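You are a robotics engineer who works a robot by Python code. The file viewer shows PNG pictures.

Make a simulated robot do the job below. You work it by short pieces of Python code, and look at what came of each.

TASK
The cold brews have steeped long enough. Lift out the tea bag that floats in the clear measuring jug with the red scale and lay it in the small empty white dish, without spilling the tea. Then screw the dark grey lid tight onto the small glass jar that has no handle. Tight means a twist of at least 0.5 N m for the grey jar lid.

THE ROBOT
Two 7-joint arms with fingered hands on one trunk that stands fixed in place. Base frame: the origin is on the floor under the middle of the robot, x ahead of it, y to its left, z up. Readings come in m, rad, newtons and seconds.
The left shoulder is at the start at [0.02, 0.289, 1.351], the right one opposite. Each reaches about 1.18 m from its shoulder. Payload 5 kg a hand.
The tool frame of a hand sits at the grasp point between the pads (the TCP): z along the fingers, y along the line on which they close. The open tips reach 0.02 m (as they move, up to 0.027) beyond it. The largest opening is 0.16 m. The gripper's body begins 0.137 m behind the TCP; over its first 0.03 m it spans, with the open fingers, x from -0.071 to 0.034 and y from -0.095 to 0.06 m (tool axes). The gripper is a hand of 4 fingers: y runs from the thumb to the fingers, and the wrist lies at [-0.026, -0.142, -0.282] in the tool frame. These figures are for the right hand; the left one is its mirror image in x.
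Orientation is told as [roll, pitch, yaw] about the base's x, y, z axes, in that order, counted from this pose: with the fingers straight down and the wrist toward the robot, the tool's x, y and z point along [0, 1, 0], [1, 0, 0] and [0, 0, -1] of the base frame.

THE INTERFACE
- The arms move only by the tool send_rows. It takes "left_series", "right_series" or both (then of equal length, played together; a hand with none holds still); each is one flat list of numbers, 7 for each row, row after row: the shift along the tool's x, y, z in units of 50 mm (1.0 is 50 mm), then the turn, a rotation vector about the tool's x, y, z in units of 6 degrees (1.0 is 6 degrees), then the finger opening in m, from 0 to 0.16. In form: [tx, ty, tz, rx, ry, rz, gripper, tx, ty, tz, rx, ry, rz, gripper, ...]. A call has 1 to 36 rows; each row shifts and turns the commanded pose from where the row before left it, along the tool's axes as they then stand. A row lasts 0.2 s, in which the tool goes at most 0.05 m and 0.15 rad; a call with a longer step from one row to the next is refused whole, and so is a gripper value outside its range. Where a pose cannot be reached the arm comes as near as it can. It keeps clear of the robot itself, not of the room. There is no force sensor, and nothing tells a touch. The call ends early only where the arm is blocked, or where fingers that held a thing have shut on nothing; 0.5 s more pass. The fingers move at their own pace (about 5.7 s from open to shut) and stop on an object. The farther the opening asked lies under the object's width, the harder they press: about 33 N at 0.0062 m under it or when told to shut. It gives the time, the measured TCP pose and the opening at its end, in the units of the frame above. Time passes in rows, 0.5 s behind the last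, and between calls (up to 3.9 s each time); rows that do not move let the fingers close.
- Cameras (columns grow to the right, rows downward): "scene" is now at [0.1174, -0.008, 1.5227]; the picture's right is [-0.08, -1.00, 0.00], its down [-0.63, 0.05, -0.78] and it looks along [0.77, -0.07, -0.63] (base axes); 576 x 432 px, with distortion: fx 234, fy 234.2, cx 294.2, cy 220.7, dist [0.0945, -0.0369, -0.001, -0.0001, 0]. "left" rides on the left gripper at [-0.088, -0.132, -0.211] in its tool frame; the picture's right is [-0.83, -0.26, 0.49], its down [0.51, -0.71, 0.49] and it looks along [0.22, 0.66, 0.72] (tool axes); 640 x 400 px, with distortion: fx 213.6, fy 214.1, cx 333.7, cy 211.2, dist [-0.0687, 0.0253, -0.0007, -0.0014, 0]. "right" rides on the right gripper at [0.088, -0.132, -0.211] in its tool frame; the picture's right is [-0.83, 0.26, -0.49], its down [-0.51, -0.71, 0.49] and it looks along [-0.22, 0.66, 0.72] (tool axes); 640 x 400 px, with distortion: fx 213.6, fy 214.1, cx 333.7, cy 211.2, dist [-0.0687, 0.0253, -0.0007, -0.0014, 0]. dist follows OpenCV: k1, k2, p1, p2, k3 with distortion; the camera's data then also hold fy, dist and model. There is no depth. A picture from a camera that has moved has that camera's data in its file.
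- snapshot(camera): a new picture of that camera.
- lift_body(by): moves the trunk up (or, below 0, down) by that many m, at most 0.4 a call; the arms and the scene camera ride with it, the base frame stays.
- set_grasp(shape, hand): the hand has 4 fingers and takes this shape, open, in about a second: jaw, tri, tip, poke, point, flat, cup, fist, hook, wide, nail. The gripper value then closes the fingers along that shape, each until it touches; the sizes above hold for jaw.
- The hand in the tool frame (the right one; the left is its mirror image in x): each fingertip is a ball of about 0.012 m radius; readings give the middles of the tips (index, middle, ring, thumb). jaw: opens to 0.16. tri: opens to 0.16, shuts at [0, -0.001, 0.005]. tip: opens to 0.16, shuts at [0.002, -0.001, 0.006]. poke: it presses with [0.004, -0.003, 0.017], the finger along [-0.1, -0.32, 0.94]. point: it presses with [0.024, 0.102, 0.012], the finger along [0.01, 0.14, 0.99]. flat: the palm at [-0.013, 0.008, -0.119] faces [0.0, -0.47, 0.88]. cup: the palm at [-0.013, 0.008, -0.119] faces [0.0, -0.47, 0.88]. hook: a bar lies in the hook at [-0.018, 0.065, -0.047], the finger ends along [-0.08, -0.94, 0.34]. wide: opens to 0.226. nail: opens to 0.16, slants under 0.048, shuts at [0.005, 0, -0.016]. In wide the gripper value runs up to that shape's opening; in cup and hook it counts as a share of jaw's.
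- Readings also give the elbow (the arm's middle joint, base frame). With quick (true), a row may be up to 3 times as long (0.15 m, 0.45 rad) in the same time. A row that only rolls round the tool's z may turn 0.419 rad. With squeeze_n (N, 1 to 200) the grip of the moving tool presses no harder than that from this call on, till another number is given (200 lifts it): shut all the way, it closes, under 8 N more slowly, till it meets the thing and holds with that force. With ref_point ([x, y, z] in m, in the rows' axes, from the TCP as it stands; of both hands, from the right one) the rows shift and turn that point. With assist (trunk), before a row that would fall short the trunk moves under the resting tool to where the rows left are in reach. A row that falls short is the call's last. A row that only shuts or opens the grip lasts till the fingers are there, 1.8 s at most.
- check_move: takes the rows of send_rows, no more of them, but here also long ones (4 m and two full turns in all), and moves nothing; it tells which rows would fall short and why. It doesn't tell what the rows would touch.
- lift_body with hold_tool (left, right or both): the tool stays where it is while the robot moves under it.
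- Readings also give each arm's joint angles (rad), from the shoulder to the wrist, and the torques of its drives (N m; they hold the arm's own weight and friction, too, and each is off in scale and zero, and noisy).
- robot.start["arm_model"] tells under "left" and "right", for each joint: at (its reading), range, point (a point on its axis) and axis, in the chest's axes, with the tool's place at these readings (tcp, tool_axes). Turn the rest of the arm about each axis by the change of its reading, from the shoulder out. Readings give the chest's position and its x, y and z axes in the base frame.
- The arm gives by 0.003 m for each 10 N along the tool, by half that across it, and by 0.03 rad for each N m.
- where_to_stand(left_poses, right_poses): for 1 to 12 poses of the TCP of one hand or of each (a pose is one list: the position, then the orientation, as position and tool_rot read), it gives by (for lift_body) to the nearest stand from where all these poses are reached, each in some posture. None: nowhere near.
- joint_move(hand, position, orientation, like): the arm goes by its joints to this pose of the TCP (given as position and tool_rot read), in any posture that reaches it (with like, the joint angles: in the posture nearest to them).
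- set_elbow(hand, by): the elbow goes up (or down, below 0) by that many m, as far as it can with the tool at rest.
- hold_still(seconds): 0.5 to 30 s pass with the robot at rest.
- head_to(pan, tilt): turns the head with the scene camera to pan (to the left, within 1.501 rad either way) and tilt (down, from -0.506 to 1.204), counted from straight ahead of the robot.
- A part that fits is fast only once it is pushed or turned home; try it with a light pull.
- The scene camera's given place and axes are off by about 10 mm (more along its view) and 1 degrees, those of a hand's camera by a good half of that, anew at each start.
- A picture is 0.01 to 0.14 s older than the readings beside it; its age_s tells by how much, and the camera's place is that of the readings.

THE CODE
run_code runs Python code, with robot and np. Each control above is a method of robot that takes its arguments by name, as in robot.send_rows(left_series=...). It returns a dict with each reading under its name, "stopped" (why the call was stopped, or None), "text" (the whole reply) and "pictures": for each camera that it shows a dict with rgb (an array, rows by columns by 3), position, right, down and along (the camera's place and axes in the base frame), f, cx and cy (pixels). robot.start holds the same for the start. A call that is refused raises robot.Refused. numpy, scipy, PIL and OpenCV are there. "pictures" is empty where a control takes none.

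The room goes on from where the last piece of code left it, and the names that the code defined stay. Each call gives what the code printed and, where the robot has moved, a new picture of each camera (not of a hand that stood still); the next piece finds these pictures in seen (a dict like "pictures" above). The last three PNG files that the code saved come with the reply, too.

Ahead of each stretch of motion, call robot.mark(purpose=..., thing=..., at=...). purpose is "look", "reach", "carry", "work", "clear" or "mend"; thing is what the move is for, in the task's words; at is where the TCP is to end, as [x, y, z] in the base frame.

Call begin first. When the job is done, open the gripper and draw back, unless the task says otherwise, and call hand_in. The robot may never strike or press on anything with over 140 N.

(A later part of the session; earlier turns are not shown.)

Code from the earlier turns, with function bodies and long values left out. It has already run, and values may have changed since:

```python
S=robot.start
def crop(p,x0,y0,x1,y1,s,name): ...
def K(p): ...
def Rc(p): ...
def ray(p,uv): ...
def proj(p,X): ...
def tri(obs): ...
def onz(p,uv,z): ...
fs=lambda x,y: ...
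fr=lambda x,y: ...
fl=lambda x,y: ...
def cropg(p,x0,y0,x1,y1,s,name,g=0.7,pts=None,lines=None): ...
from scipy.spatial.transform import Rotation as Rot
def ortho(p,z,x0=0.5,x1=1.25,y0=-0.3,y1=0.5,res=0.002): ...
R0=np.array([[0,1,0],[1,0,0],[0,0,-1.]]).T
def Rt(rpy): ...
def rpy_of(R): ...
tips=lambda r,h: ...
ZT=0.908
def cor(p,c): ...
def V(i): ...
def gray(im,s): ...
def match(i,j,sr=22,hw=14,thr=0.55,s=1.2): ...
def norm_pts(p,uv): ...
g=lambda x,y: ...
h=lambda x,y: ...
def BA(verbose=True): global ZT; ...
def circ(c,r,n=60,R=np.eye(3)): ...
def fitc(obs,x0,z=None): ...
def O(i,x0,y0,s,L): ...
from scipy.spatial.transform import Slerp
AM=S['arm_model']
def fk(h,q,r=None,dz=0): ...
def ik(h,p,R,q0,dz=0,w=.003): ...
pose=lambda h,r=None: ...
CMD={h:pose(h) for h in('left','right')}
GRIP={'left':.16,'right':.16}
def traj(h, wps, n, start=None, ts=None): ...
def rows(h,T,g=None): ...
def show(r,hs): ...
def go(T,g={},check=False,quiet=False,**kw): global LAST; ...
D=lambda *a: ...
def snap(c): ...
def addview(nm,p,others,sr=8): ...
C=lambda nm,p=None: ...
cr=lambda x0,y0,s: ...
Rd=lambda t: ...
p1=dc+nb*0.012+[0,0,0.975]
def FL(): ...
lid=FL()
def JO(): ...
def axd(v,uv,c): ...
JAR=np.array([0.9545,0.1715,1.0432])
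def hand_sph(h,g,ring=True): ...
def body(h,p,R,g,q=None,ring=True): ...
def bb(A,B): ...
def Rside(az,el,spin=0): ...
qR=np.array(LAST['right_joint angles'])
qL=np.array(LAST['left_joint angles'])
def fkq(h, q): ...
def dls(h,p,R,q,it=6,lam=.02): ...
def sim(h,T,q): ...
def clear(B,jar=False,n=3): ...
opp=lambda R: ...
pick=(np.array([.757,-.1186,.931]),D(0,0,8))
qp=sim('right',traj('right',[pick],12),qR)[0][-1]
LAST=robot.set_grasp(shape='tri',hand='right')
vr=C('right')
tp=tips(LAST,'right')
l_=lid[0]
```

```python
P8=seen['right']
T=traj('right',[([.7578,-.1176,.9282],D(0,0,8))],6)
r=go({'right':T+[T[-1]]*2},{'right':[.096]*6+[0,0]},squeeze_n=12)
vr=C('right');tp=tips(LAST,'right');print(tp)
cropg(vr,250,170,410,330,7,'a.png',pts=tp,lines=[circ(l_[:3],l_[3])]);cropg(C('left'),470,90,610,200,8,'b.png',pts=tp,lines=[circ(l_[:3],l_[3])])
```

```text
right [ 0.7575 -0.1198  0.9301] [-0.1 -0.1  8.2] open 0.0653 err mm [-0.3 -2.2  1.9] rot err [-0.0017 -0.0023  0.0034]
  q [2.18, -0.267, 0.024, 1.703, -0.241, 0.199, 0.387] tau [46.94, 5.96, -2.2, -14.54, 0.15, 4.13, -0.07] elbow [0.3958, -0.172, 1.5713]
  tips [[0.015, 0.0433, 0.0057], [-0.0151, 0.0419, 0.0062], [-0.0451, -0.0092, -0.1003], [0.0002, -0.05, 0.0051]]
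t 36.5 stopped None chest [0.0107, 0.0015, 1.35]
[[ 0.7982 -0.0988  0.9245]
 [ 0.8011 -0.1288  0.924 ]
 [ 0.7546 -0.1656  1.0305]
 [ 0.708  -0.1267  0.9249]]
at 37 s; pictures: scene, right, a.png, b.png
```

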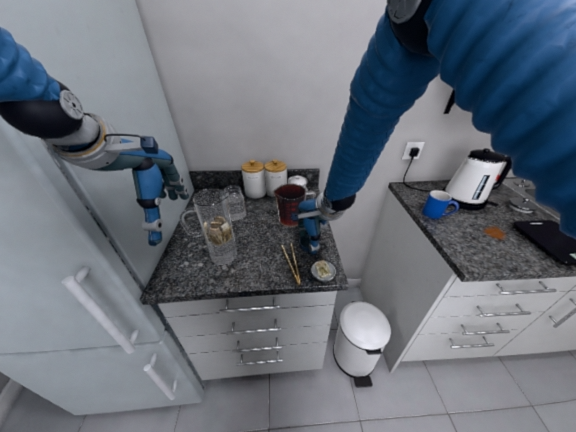

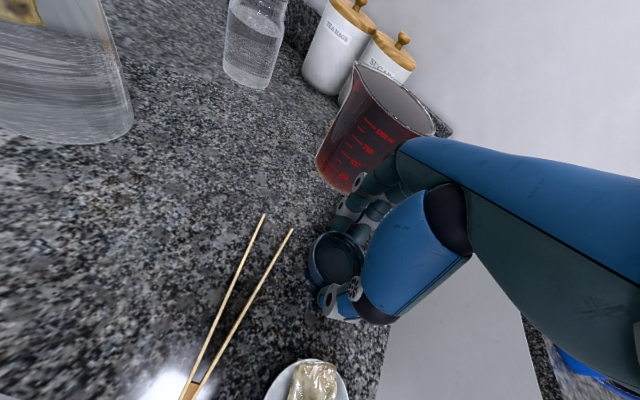

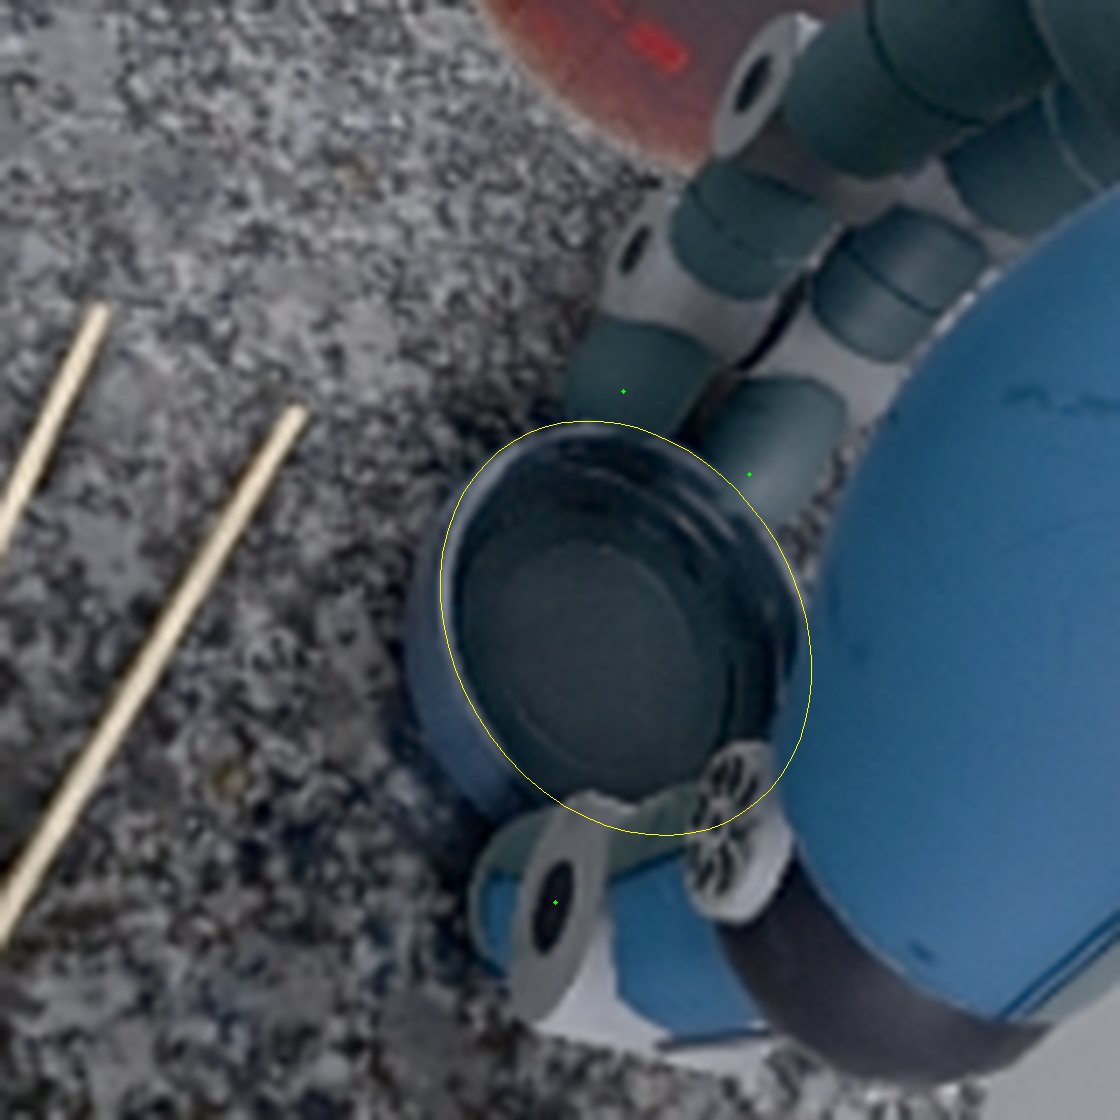

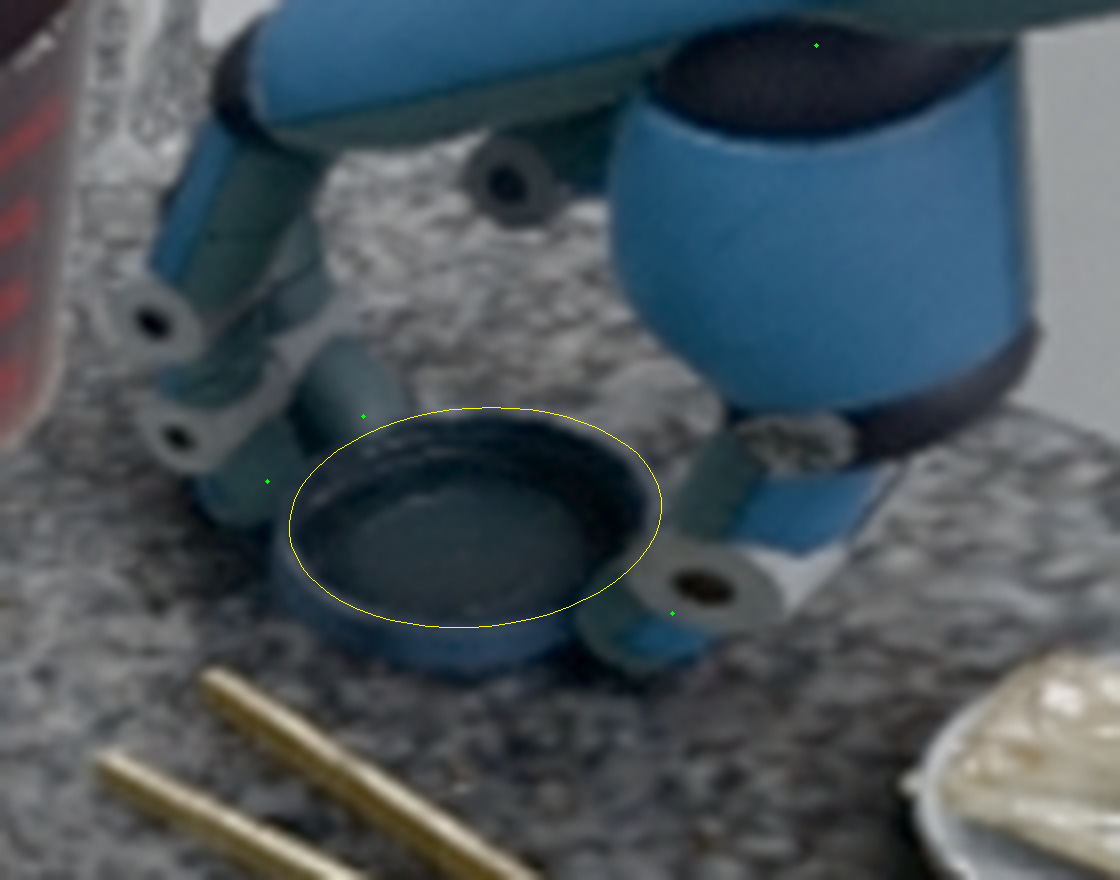

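```python
addview('right',P8,[1,2,3,6]);addview('right',seen['right'],[1,4,8]);BA()
qR=np.array(LAST['right_joint angles']);qL=np.array(LAST['left_joint angles'])
H=np.array([.78,-.07,1.245]);RH=Rside(84,17,0);RL=opp(RH)
mid=lambda A,B,t:Slerp([0,1],Rot.from_matrix([A,B]))(t).as_matrix()
TR=traj('right',[([.748,-.119,.975],D(0,0,8)),([.735,-.115,1.09],mid(D(0,0,8),RH,.25)),(H,RH)],26)
TL=traj('left',[([.645,.265,1.235],mid(CMD['left'][1],RL,.04)),([.73,.13,1.28],mid(CMD['left'][1],RL,.5)),(H+RH[:,2]*.095,RL)],26)
Q,e=sim('right',TR,qR);QL,eL=sim('left',TL,qL);print(e,eL,Q[-1].round(2),QL[-1].round(2))
for k in range(0,26,2):
    A,B=body('right',*TR[k+1],.07,Q[k+1],False),body('left',*TL[k+1],.16,QL[k+1],True);print(k,clear(A,n=2),clear(B,n=2),bb(A,B))
go({'right':TR,'left':TL},check=True)
```

```text
8 1 214
8 2 124
8 3 173
8 6 92
9 1 180
9 4 146
9 8 239
{'scene': array([ 0.0034, -0.011 , -0.0034,  0.0091, -0.0025, -0.0102]), 'right': array([-0.0056,  0.    ,  0.0057, -0.0013, -0.0051,  0.0019]), 'left': array([ 0.0013,  0.0026,  0.0011, -0.0078,  0.0033,  0.0015])} ZT 0.9098478320691481 0.0011275320441737858 [0.19, 0.11, 0.1, 0.1, 0.11, 0.17, 0.11, 0.17, 0.14, 0.14, 0.17, 0.14, 0.11, 0.14, 0.14, 0.2, 0.15, 0.12, 0.22, 0.15, 0.16, 0.18, 0.19, 0.13, 0.2, 0.14] [-0.1  0.6 -0.   0.7  0.2  0.1  0.1  0.1 -0.1 -0.  -0.2 -0.1  0.2 -0.3  0.3 -0.3  0.3 -0.7] vc max 1.942338120405125
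7.241859585871006e-07 6.185832944950823e-10 [ 0.65  0.64  2.43  1.68 -0.52 -0.16  0.06] [ 2.26 -0.07 -0.03  1.05  0.72 -1.33  1.28]
0 [(0.014, 'top', 0), (0.029, 'jug', 7)] [(0.011, 'pit', 5), (0.036, 'pith', 10)] 0.258
2 [(0.033, 'jug', 7), (0.045, 'dish', 0)] [(0.035, 'pit', 5), (0.047, 'fridge', 27)] 0.262
4 [(0.037, 'jug', 7), (0.059, 'jugh', 12)] [(0.046, 'fridge', 27), (0.056, 'pit', 5)] 0.292
6 [(0.051, 'jug', 6), (0.073, 'jugh', 11)] [(0.052, 'fridge', 27), (0.062, 'pit', 5)] 0.293
8 [(0.068, 'jug', 6), (0.085, 'jugh', 11)] [(0.061, 'pit', 10), (0.067, 'fridge', 27)] 0.283
10 [(0.081, 'jug', 10), (0.1, 'jugh', 11)] [(0.048, 'pit', 15), (0.083, 'pits', 5)] 0.28
12 [(0.096, 'jug', 10), (0.118, 'jugh', 11)] [(0.035, 'pit', 15), (0.062, 'pits', 15)] 0.236
14 [(0.113, 'jug', 10), (0.129, 'jugh', 15)] [(0.024, 'pit', 15), (0.032, 'pits', 15)] 0.197
16 [(0.125, 'jug', 15), (0.13, 'jugh', 15)] [(0.02, 'pits', 15), (0.021, 'pit', 15)] 0.162
18 [(0.121, 'jug', 15), (0.13, 'jugh', 15)] [(0.027, 'pits', 16), (0.03, 'pit', 16)] 0.136
20 [(0.117, 'jug', 15), (0.125, 'jugh', 17)] [(0.033, 'pits', 17), (0.035, 'pit', 17)] 0.11
22 [(0.115, 'jug', 15), (0.121, 'jugh', 17)] [(0.036, 'pits', 17), (0.04, 'pit', 17)] 0.095
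24 [(0.113, 'jug', 17), (0.118, 'jugh', 18)] [(0.039, 'pits', 17), (0.043, 'pit', 17)] 0.09
every row is in reach
left fingertips at the last pose, as now bent (base frame): [[0.801, 0.041, 1.187], [0.771, 0.043, 1.186], [0.743, 0.052, 1.186], [0.784, -0.01, 1.364]]
right fingertips at the last pose, as now bent (base frame): [[0.821, -0.074, 1.263], [0.821, -0.066, 1.234], [0.761, -0.152, 1.174], [0.728, -0.061, 1.248]]
at 37 s; pictures: scene
```

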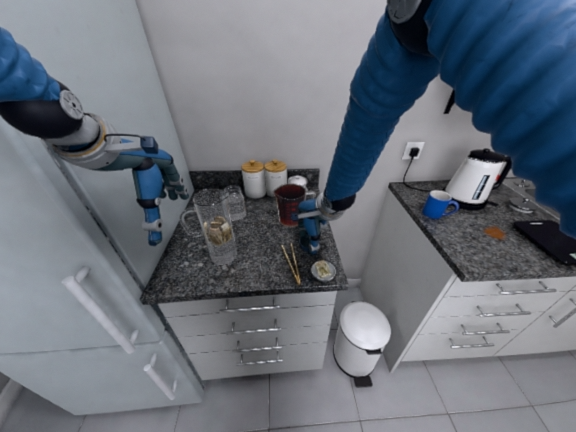

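```python
T=traj('right',[([0.85,-0.11,1.165],D(0,0,12)),([0.9225,-0.0606,1.105],D(0,0,17))],22,start=pose('right',S))
print(sim('right',T,S['right_joint angles'])[0][-1].round(2),[2.142,-0.164,0.138,1.052,0.058,-0.428,-0.14])
T=traj('right',[([0.80,-0.065,1.125],D(0,8,7)),([0.66,-0.125,1.025],Rd(25)),(p1,Rd(30))],20,start=([0.9225,-0.0618,1.14],D(0,0,10)))
print(sim('right',T,[2.196,-0.223,0.059,1.054,0.089,-0.476,0.0])[0][-1].round(2),[2.304,-0.269,0.105,1.66,-0.169,-0.508,0.37])
H=np.array([.775,-.075,1.255])
TR=traj('right',[([.748,-.119,.975],D(0,0,8)),([.735,-.115,1.09],mid(D(0,0,8),RH,.25)),(H,RH)],26)
TL=traj('left',[([.642,.268,1.24],mid(CMD['left'][1],RL,.04)),([.73,.13,1.297],mid(CMD['left'][1],RL,.5)),(H+RH[:,2]*.095,RL)],26)
QL,eL=sim('left',TL,qL)
for k in range(1,26,3):print(fk('left',QL[k])[2][[3,5]].round(3).tolist(),QL[k].round(2),clear(body('left',*TL[k],.16,QL[k],True),n=2))
```

```text
[ 2.1  -0.16  0.13  0.99  0.06 -0.46 -0.15] [2.142, -0.164, 0.138, 1.052, 0.058, -0.428, -0.14]
[ 2.28 -0.36 -0.    1.63  0.12 -0.52  0.14] [2.304, -0.269, 0.105, 1.66, -0.169, -0.508, 0.37]
[[0.21, 0.296, 1.758], [0.497, 0.298, 1.459]] [ 2.79  0.01 -0.01  2.1   0.03 -0.05 -0.04] [(0.011, 'pit', 5), (0.036, 'pith', 10)]
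[[0.178, 0.291, 1.771], [0.508, 0.298, 1.52]] [ 2.86  0.   -0.02  2.03  0.06 -0.23 -0.01] [(0.046, 'fridge', 27), (0.054, 'pit', 5)]
[[0.193, 0.276, 1.765], [0.553, 0.295, 1.561]] [ 2.83 -0.03 -0.04  1.86  0.14 -0.49  0.11] [(0.046, 'fridge', 27), (0.072, 'pit', 5)]
[[0.24, 0.248, 1.74], [0.625, 0.268, 1.589]] [ 2.71 -0.1  -0.06  1.6   0.26 -0.79  0.33] [(0.072, 'pit', 10), (0.073, 'fridge', 27)]
[[0.296, 0.233, 1.701], [0.696, 0.243, 1.593]] [ 2.56 -0.13 -0.07  1.34  0.36 -1.05  0.59] [(0.052, 'pit', 15), (0.075, 'pits', 15)]
[[0.341, 0.24, 1.662], [0.745, 0.243, 1.573]] [ 2.42 -0.12 -0.08  1.16  0.48 -1.24  0.86] [(0.037, 'pit', 15), (0.038, 'pits', 15)]
[[0.367, 0.248, 1.633], [0.771, 0.245, 1.542]] [ 2.33 -0.1  -0.06  1.07  0.6  -1.33  1.09] [(0.039, 'pits', 16), (0.042, 'pit', 16)]
[[0.38, 0.253, 1.618], [0.781, 0.245, 1.514]] [ 2.29 -0.09 -0.04  1.06  0.69 -1.34  1.24] [(0.045, 'pits', 17), (0.048, 'pit', 17)]
[[0.383, 0.255, 1.614], [0.782, 0.245, 1.501]] [ 2.28 -0.08 -0.03  1.06  0.72 -1.33  1.29] [(0.048, 'pits', 17), (0.053, 'pit', 17)]
at 37 s; pictures: none, as the robot has not moved
```

```python
robot.mark(purpose='carry',thing='dark grey lid, to turn it over into the left hand',at=H.tolist())
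r=go({'right':TR,'left':TL})
if not r['stopped']:
    LAST=robot.set_grasp(shape='tri',hand='left');show(LAST,['left','right'])
```

```text
right [ 0.7726 -0.0759  1.2557] [107.   -0.2  -6.1] open 0.0653 err mm [-2.4 -0.9  0.7] rot err [-0.0008 -0.0029 -0.0013]
  q [0.677, 0.703, 2.384, 1.744, -0.316, -0.105, -0.105] tau [41.69, 7.98, 22.43, 26.2, 0.15, -1.61, -0.61] elbow [0.2611, -0.5615, 1.0874]
  tips [[0.015, 0.0433, 0.0057], [-0.0151, 0.0419, 0.0062], [-0.0451, -0.0064, -0.104], [0.0, -0.0502, 0.0046]]
left [0.7817 0.0149 1.2853] [-1.  72.8 83.1] open 0.1598 err mm [-2.8 -0.5  2.5] rot err [ 0.0035 -0.0054  0.0012]
  q [2.325, -0.07, -0.009, 1.129, 0.71, -1.306, 1.272] tau [45.4, 2.31, -0.65, -19.99, 2.56, -0.62, 0.0] elbow [0.3677, 0.2567, 1.63]
  tips [[-0.0111, 0.0911, 0.0053], [0.019, 0.0914, 0.0055], [0.0494, 0.0924, -0.0002], [0.0, -0.0933, 0.0032]]
t 43.4 stopped None chest [0.0107, -0.0019, 1.3489]
left [0.7817 0.0146 1.2851] [-0.6 72.9 83.3] open 0.1577 err mm [-2.8 -0.8  2.3] rot err [ 0.0007 -0.0033 -0.0026]
  q [2.323, -0.07, -0.009, 1.127, 0.71, -1.307, 1.272] tau [46.71, 2.67, 0.19, -19.35, 2.69, -0.47, -0.25] elbow [0.3677, 0.2567, 1.63]
  tips [[-0.0149, 0.091, 0.0047], [0.0149, 0.0926, 0.0061], [0.0443, -0.0114, -0.081], [0.0, -0.0933, 0.0032]]
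right [ 0.774  -0.0758  1.2555] [107.   -0.1  -6. ] open 0.0653 err mm [-1.  -0.8  0.5] rot err [-0.0006 -0.0009  0.0007]
  q [0.675, 0.702, 2.386, 1.74, -0.316, -0.106, -0.106] tau [44.28, 8.59, 21.65, 27.2, 0.02, -1.64, -0.45] elbow [0.2611, -0.5615, 1.0874]
  tips [[0.015, 0.0433, 0.0057], [-0.0151, 0.0419, 0.0062], [-0.0451, -0.0064, -0.104], [0.0, -0.0502, 0.0046]]
t 44.3 stopped None chest [0.0109, -0.002, 1.3489]
at 44 s; pictures: scene, right, left
```

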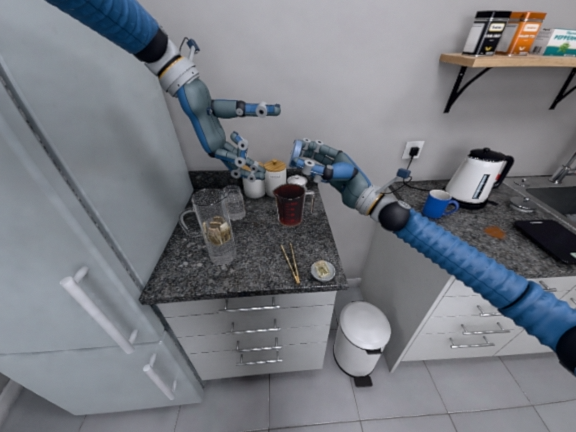

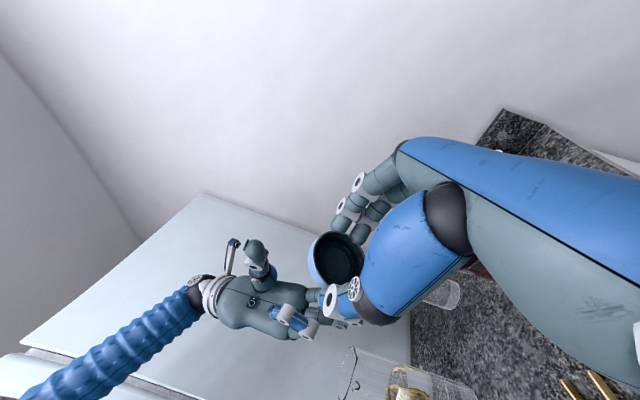

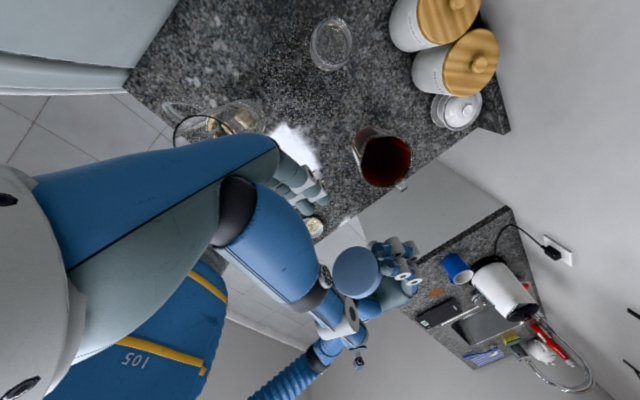

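```python
addview('left',seen['left'],[1,2,3,4,8]);BA()
vr,vl,vs=C('right'),C('left'),C('scene');p,R=pose('right')
def lidL(c,R,hh=.017,r=.0368): return [circ(c,r,R=R),circ(c+R[:,2]*hh,r,R=R)]
L=lidL(p+R@[0,-.0025,.0025],R);tp=np.vstack([tips(LAST,'right'),tips(LAST,'left')])
cropg(vr,225,190,385,350,7,'a.png',pts=tp,lines=L);cropg(vl,315,225,435,335,9,'b.png',pts=tp,lines=L);cropg(vs,230,90,360,200,9,'c.png',pts=tp,lines=L)
```

```text
10 1 117
10 2 117
10 3 134
10 4 120
10 8 97
{'scene': array([ 0.0035, -0.0108, -0.003 ,  0.009 , -0.0012, -0.0104]), 'right': array([-0.0054,  0.0011,  0.0048, -0.0027, -0.0043,  0.0014]), 'left': array([ 0.0026,  0.0028,  0.0002, -0.0073,  0.0052,  0.0002])} ZT 0.9109025968468032 0.0009193671164947434 [0.17, 0.11, 0.1, 0.09, 0.11, 0.17, 0.12, 0.17, 0.14, 0.15, 0.18, 0.14, 0.11, 0.13, 0.15, 0.17, 0.15, 0.12, 0.23, 0.14, 0.16, 0.16, 0.18, 0.13, 0.18, 0.14, 0.2, 0.26, 0.26, 0.31, 0.23] [-0.5  0.5 -0.4  0.6 -0.1  0.  -0.1 -0.  -0.3 -0.1 -0.3 -0.2  0.1 -0.6  0.1 -0.6  0.3 -1.2] vc max 1.644028257498241
at 44 s; pictures: a.png, b.png, c.png
```

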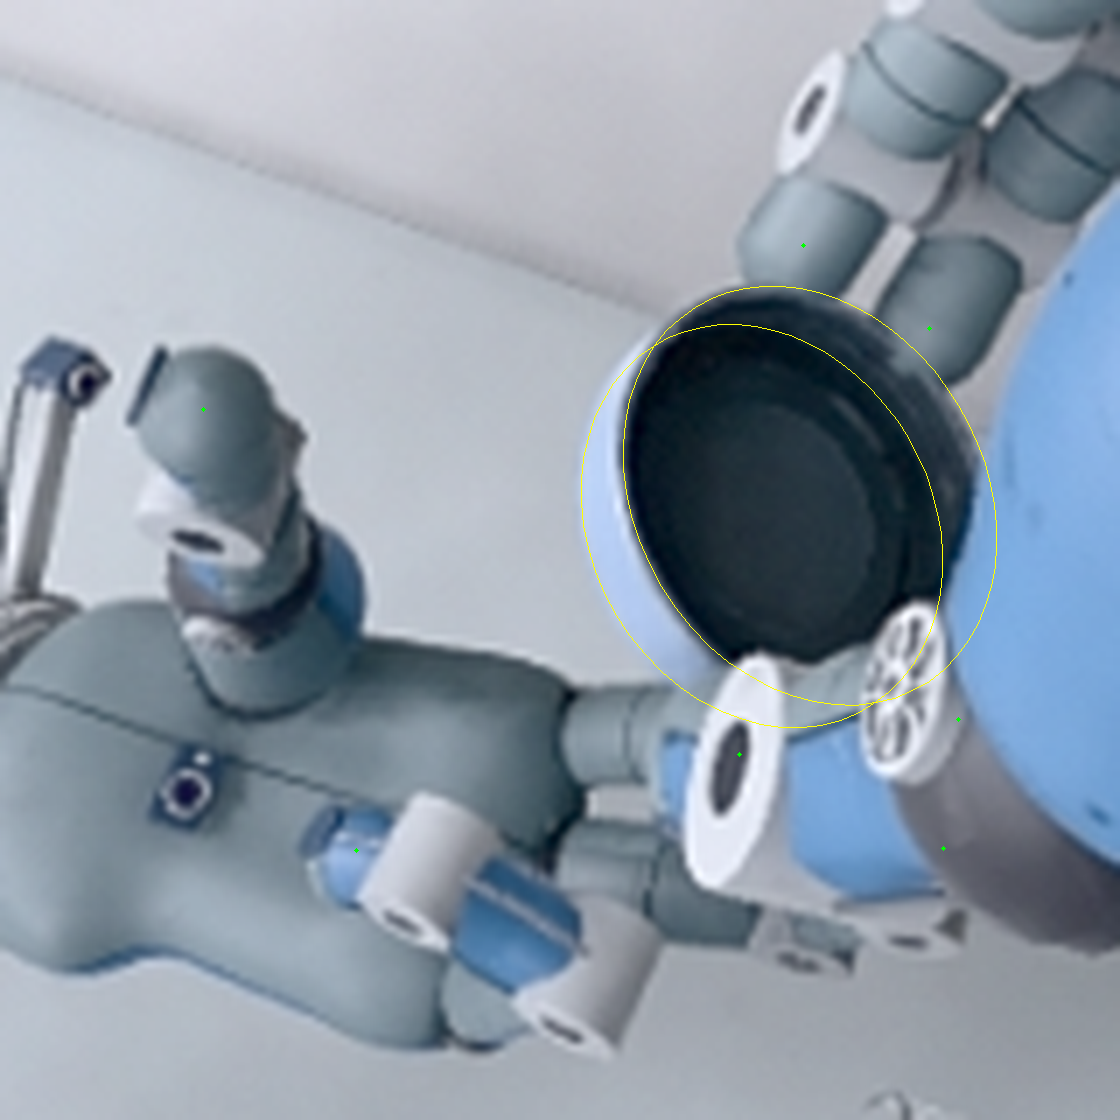

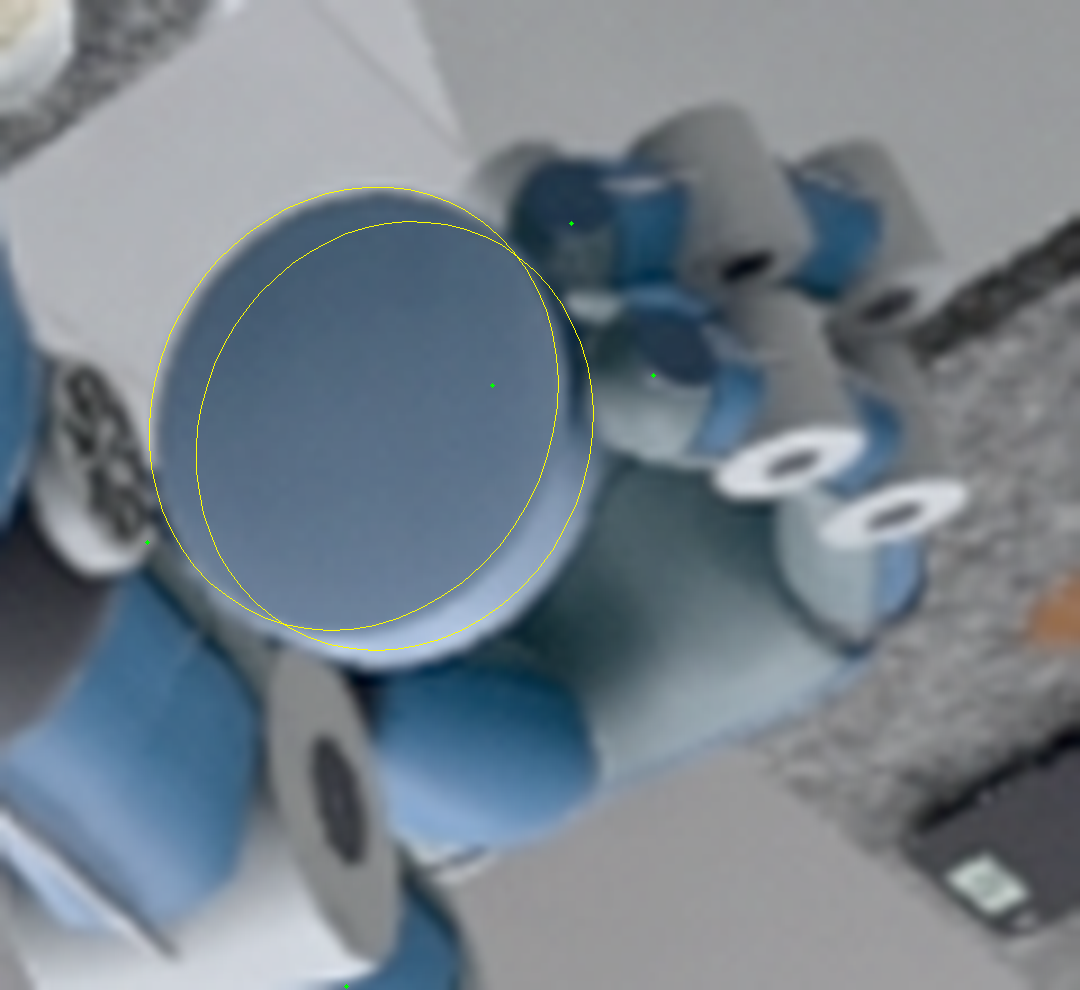

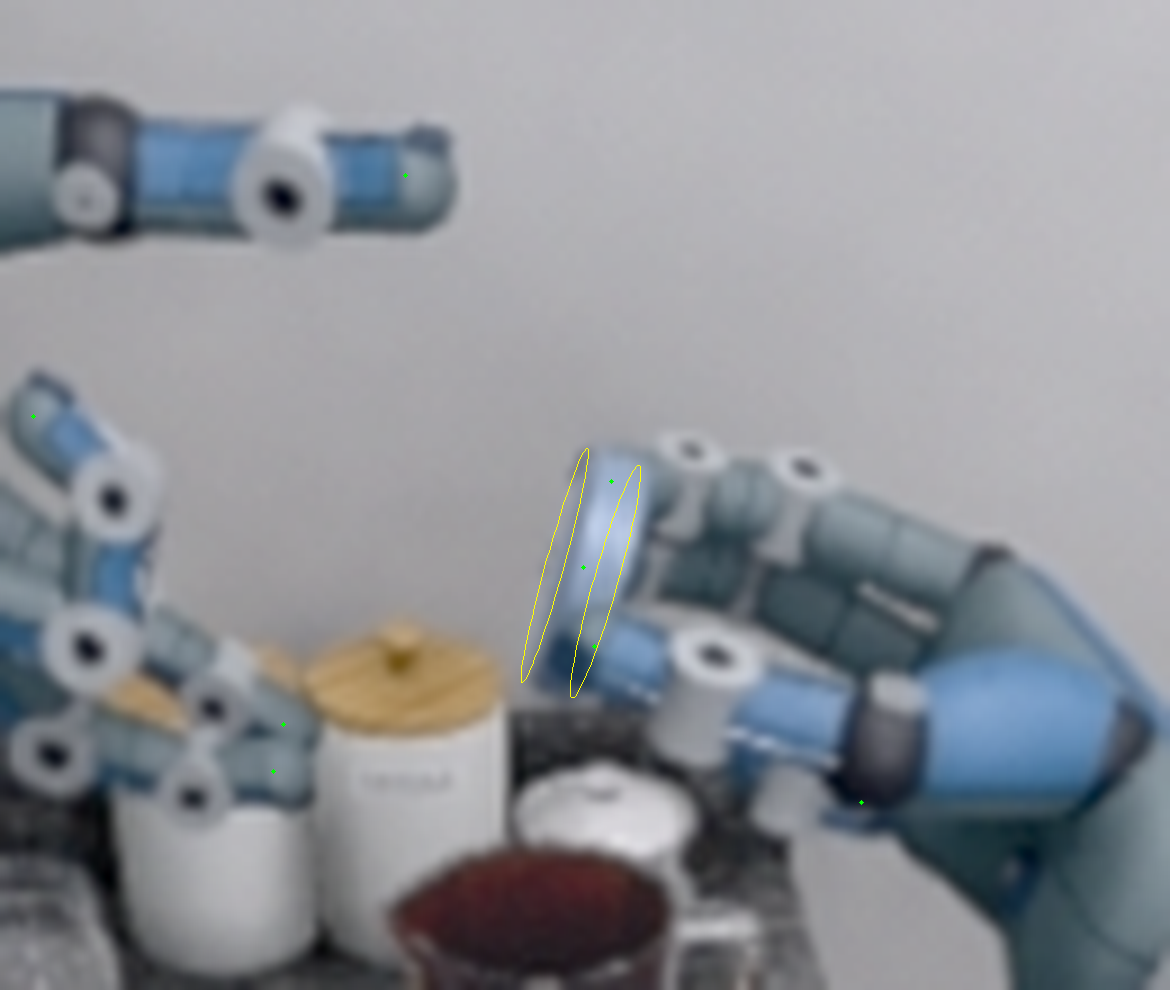

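```python
pr=H+np.array([-.0013,-.001,.001]);lc_=pr+RH@[0,-.0025,.017]
pL=lc_+RL[:,1]*.0025-np.array([-.002,-.0005,.0018])
robot.mark(purpose='reach',thing='dark grey lid in the right hand',at=pL.tolist())
r=go({'left':traj('left',[(pL,RL)],11)},{'left':.094})
vr,vl,vs=C('right'),C('left'),C('scene');p,R=pose('right')
L=lidL(p+R@[0,-.0025,.0015],R);tp=np.vstack([tips(LAST,'right'),tips(LAST,'left')]);print((tp-p)@R)
cropg(vr,255,190,415,350,7,'a.png',pts=tp);cropg(vl,250,180,410,340,7,'b.png',pts=tp);cropg(vs,250,110,340,200,11,'c.png',pts=tp)
```

```text
left [ 0.7727 -0.0584  1.26  ] [-0.9 72.8 83.1] open 0.0939 err mm [-2.3 -0.1  3.2] rot err [ 0.0026 -0.0047 -0.0017]
  q [2.313, -0.15, 0.049, 1.157, 0.747, -1.218, 1.311] tau [46.75, 5.33, -1.21, -20.68, 2.69, -0.46, -0.09] elbow [0.372, 0.2239, 1.6269]
  tips [[-0.0154, 0.0594, 0.006], [0.0159, 0.0592, 0.0059], [0.0453, -0.0115, -0.0866], [-0.0002, -0.0591, 0.0049]]
t 47.0 stopped None chest [0.0115, -0.0023, 1.3497]
[[ 0.015   0.0433  0.0057]
 [-0.0151  0.0419  0.0062]
 [-0.0451 -0.0064 -0.104 ]
 [-0.     -0.0502  0.0046]
 [-0.0601  0.0124  0.0119]
 [-0.06   -0.0189  0.0121]
 [ 0.0109 -0.0484  0.1043]
 [ 0.0584 -0.0032  0.0126]]
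at 47 s; pictures: scene, left, a.png, b.png, c.png
```

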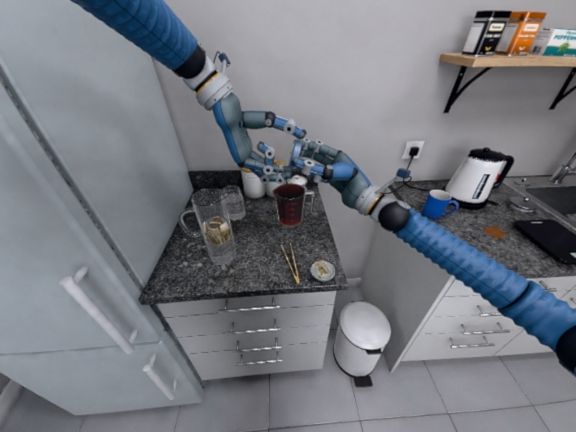

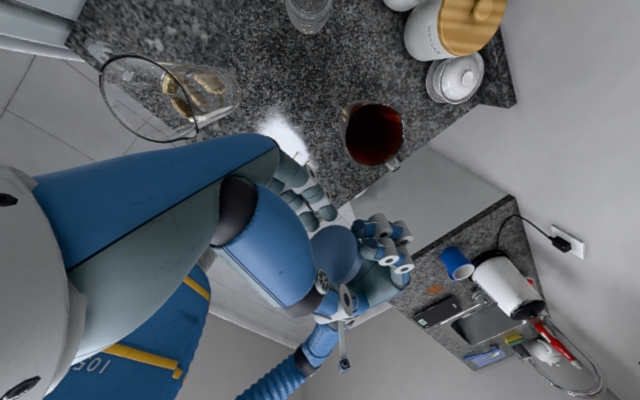

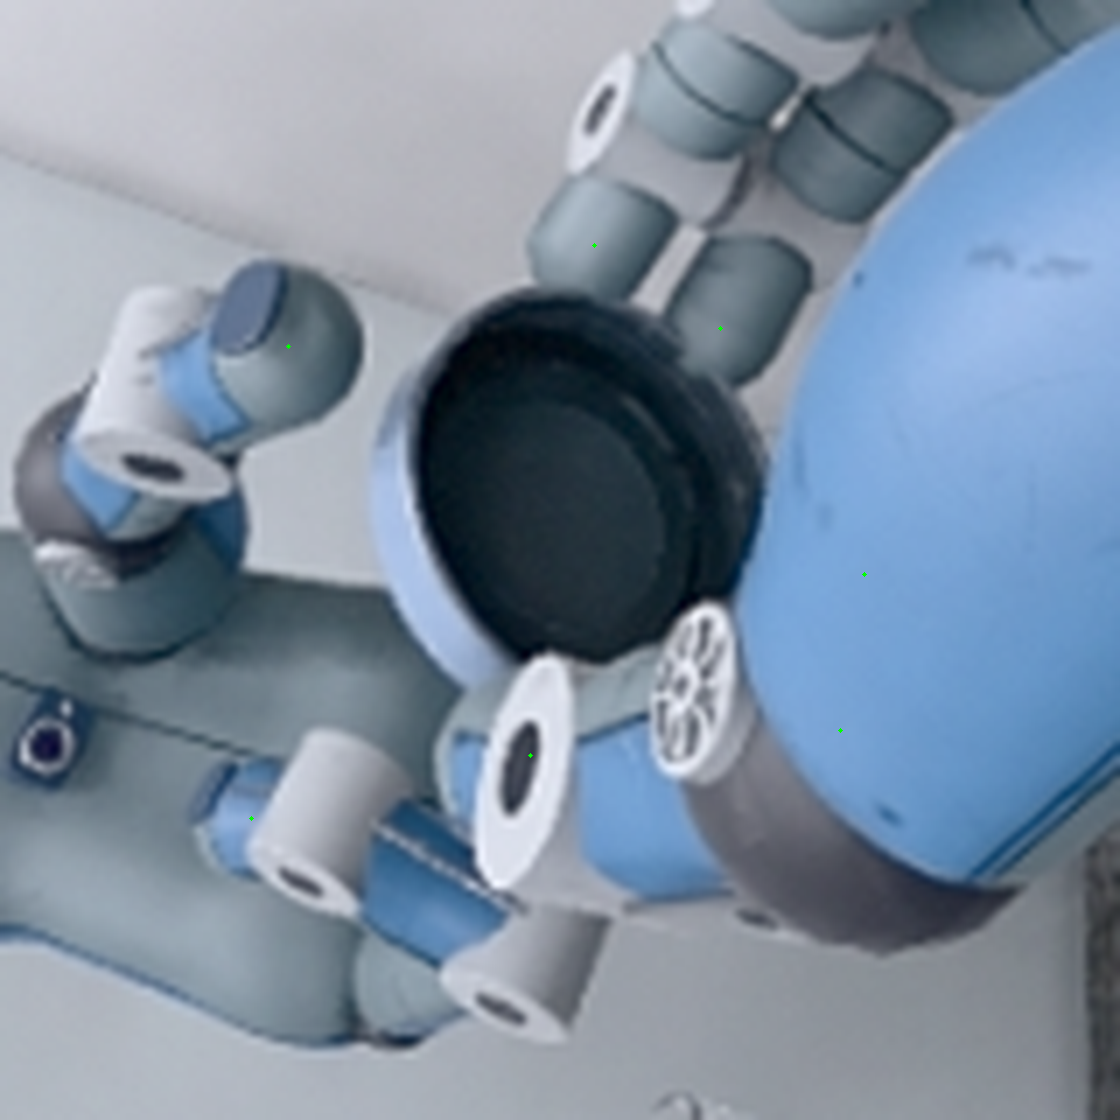

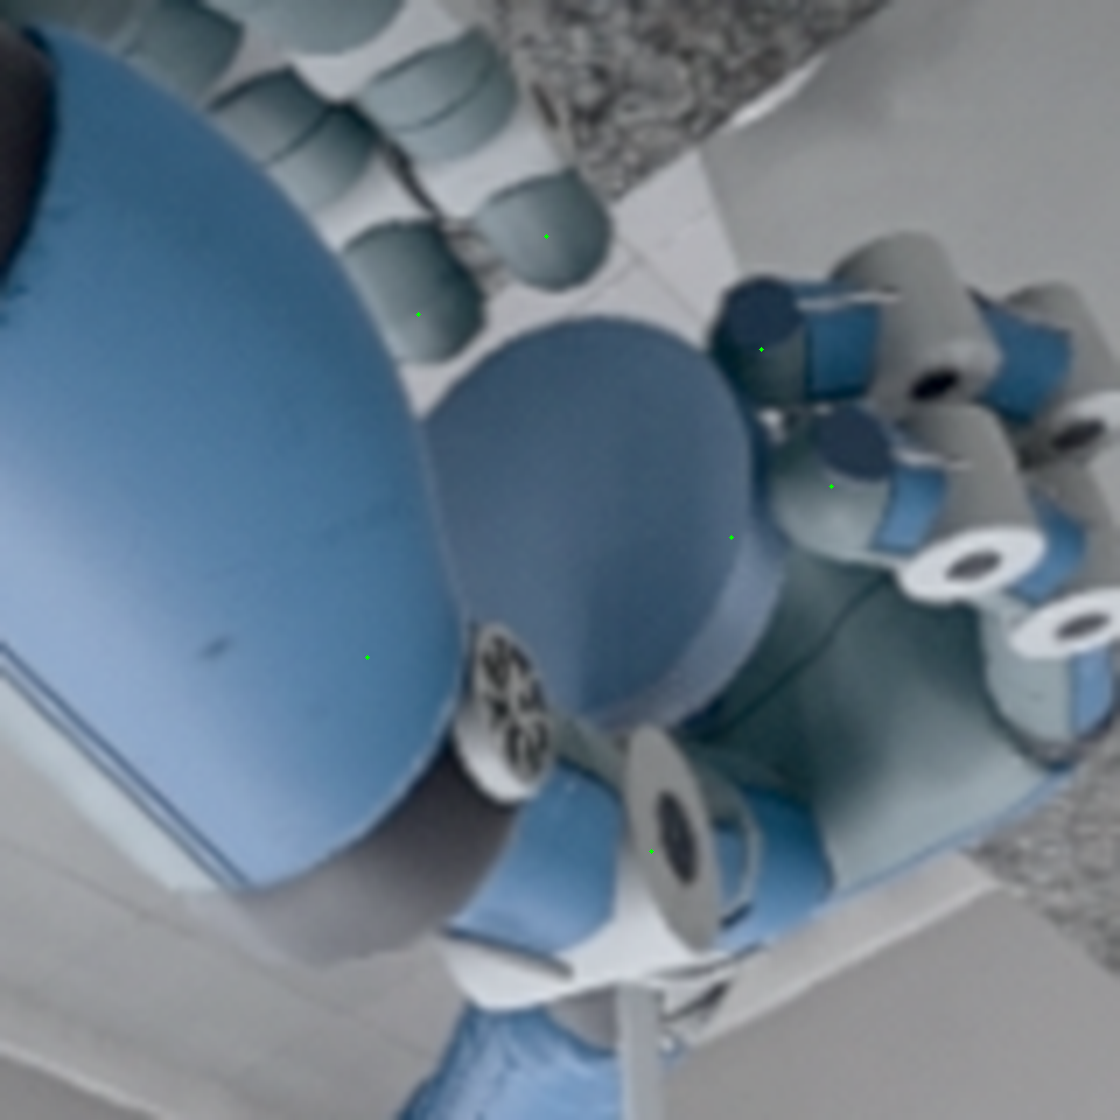

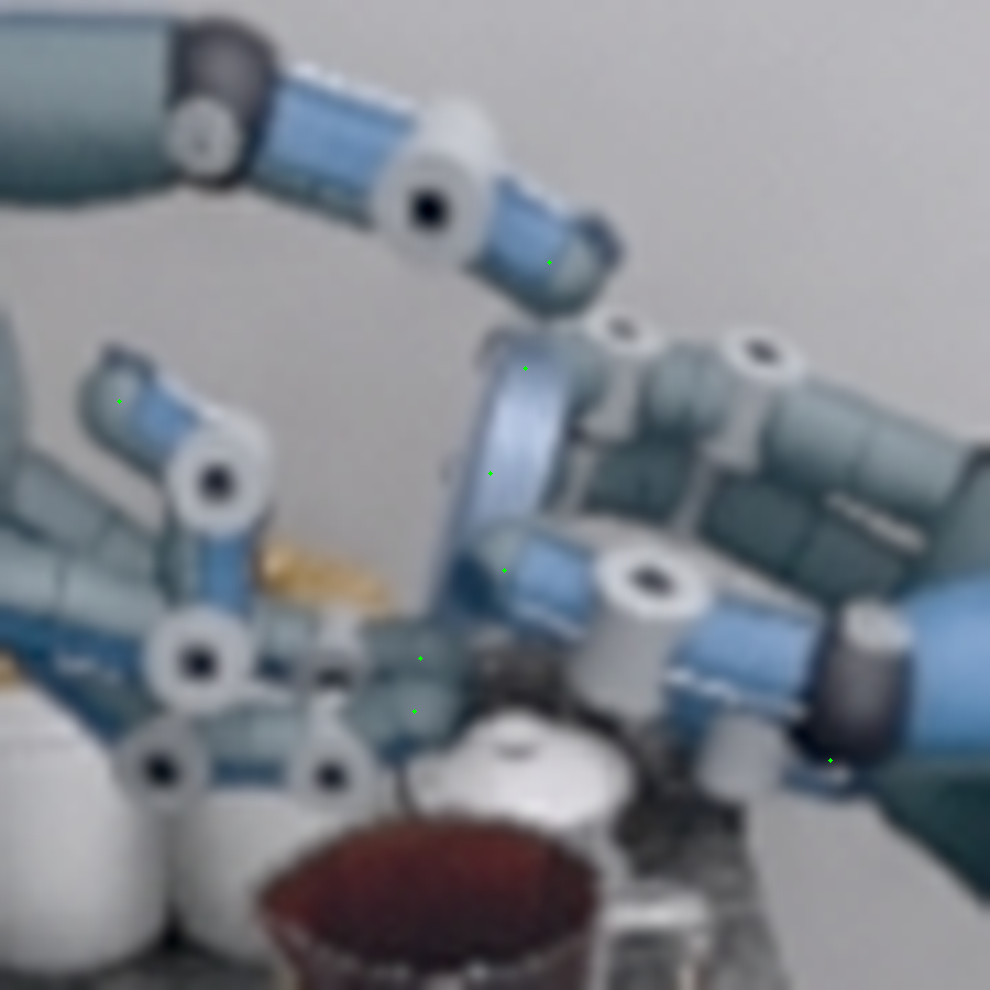

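```python
P11=seen['left']
r=go({'left':[CMD['left']]*2},{'left':0.},squeeze_n=14)
if not r['stopped'] and .06<r['left_opening']<.078:
    pb=H-RH[:,2]*.05
    robot.mark(purpose='clear',thing='dark grey lid, now in the left hand',at=pb.tolist())
    r=go({'right':[CMD['right']]+traj('right',[(pb,RH)],5)},{'right':[.092]+[.105]*5});show(r,['left'])
vr,vl,vs=C('right'),C('left'),C('scene');p,R=pose('left')
L=lidL(p+R@[0,-.0025,-.002],R);tp=tips(LAST,'left')
cropg(vr,245,200,385,340,8,'a.png',pts=tp,lines=L);cropg(vl,260,190,400,330,8,'b.png',pts=tp,lines=L);cropg(vs,250,110,340,200,11,'c.png',pts=tp,lines=L)
```

```text
left [ 0.7727 -0.0587  1.26  ] [-0.8 72.9 83.1] open 0.066 err mm [-2.3 -0.4  3.2] rot err [ 0.0016 -0.0043 -0.0027]
  q [2.313, -0.15, 0.049, 1.157, 0.747, -1.218, 1.311] tau [45.82, 7.37, -1.43, -19.16, 2.4, -0.48, -0.12] elbow [0.372, 0.2239, 1.6269]
  tips [[-0.0156, 0.0443, 0.0073], [0.0149, 0.043, 0.0063], [0.0448, -0.0088, -0.1008], [0.0006, -0.049, 0.0042]]
t 49.2 stopped None chest [0.0115, -0.0023, 1.3497]
right [ 0.7667 -0.1228  1.2399] [106.9  -0.1  -6. ] open 0.1046 err mm [-3.3 -0.2 -0.5] rot err [-0.0016 -0.0008  0.0007]
  q [0.611, 0.754, 2.452, 1.728, -0.295, -0.194, -0.119] tau [41.03, 11.2, 22.03, 27.37, 0.34, -1.89, -0.49] elbow [0.2379, -0.5782, 1.0848]
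  tips [[0.0162, 0.0637, 0.0062], [-0.0143, 0.0646, 0.0061], [-0.045, -0.0111, -0.0876], [0.0004, -0.0667, 0.0049]]
t 51.6 stopped None chest [0.0112, -0.0033, 1.35]
left [ 0.7727 -0.0585  1.26  ] [-0.7 72.9 83.3] open 0.0655 err mm [-2.3 -0.2  3.2] rot err [ 0.0017 -0.0037 -0.0016]
  q [2.313, -0.148, 0.047, 1.155, 0.747, -1.22, 1.311] tau [46.53, 5.25, -1.34, -20.0, 2.81, -0.36, -0.13] elbow [0.3709, 0.2228, 1.6222]
  tips [[-0.0156, 0.0443, 0.0073], [0.0149, 0.043, 0.0063], [0.0452, -0.0073, -0.1033], [0.0006, -0.049, 0.0042]]
t 51.6 stopped None chest [0.0112, -0.0033, 1.35]
at 52 s; pictures: scene, right, left, a.png, b.png, c.png
```

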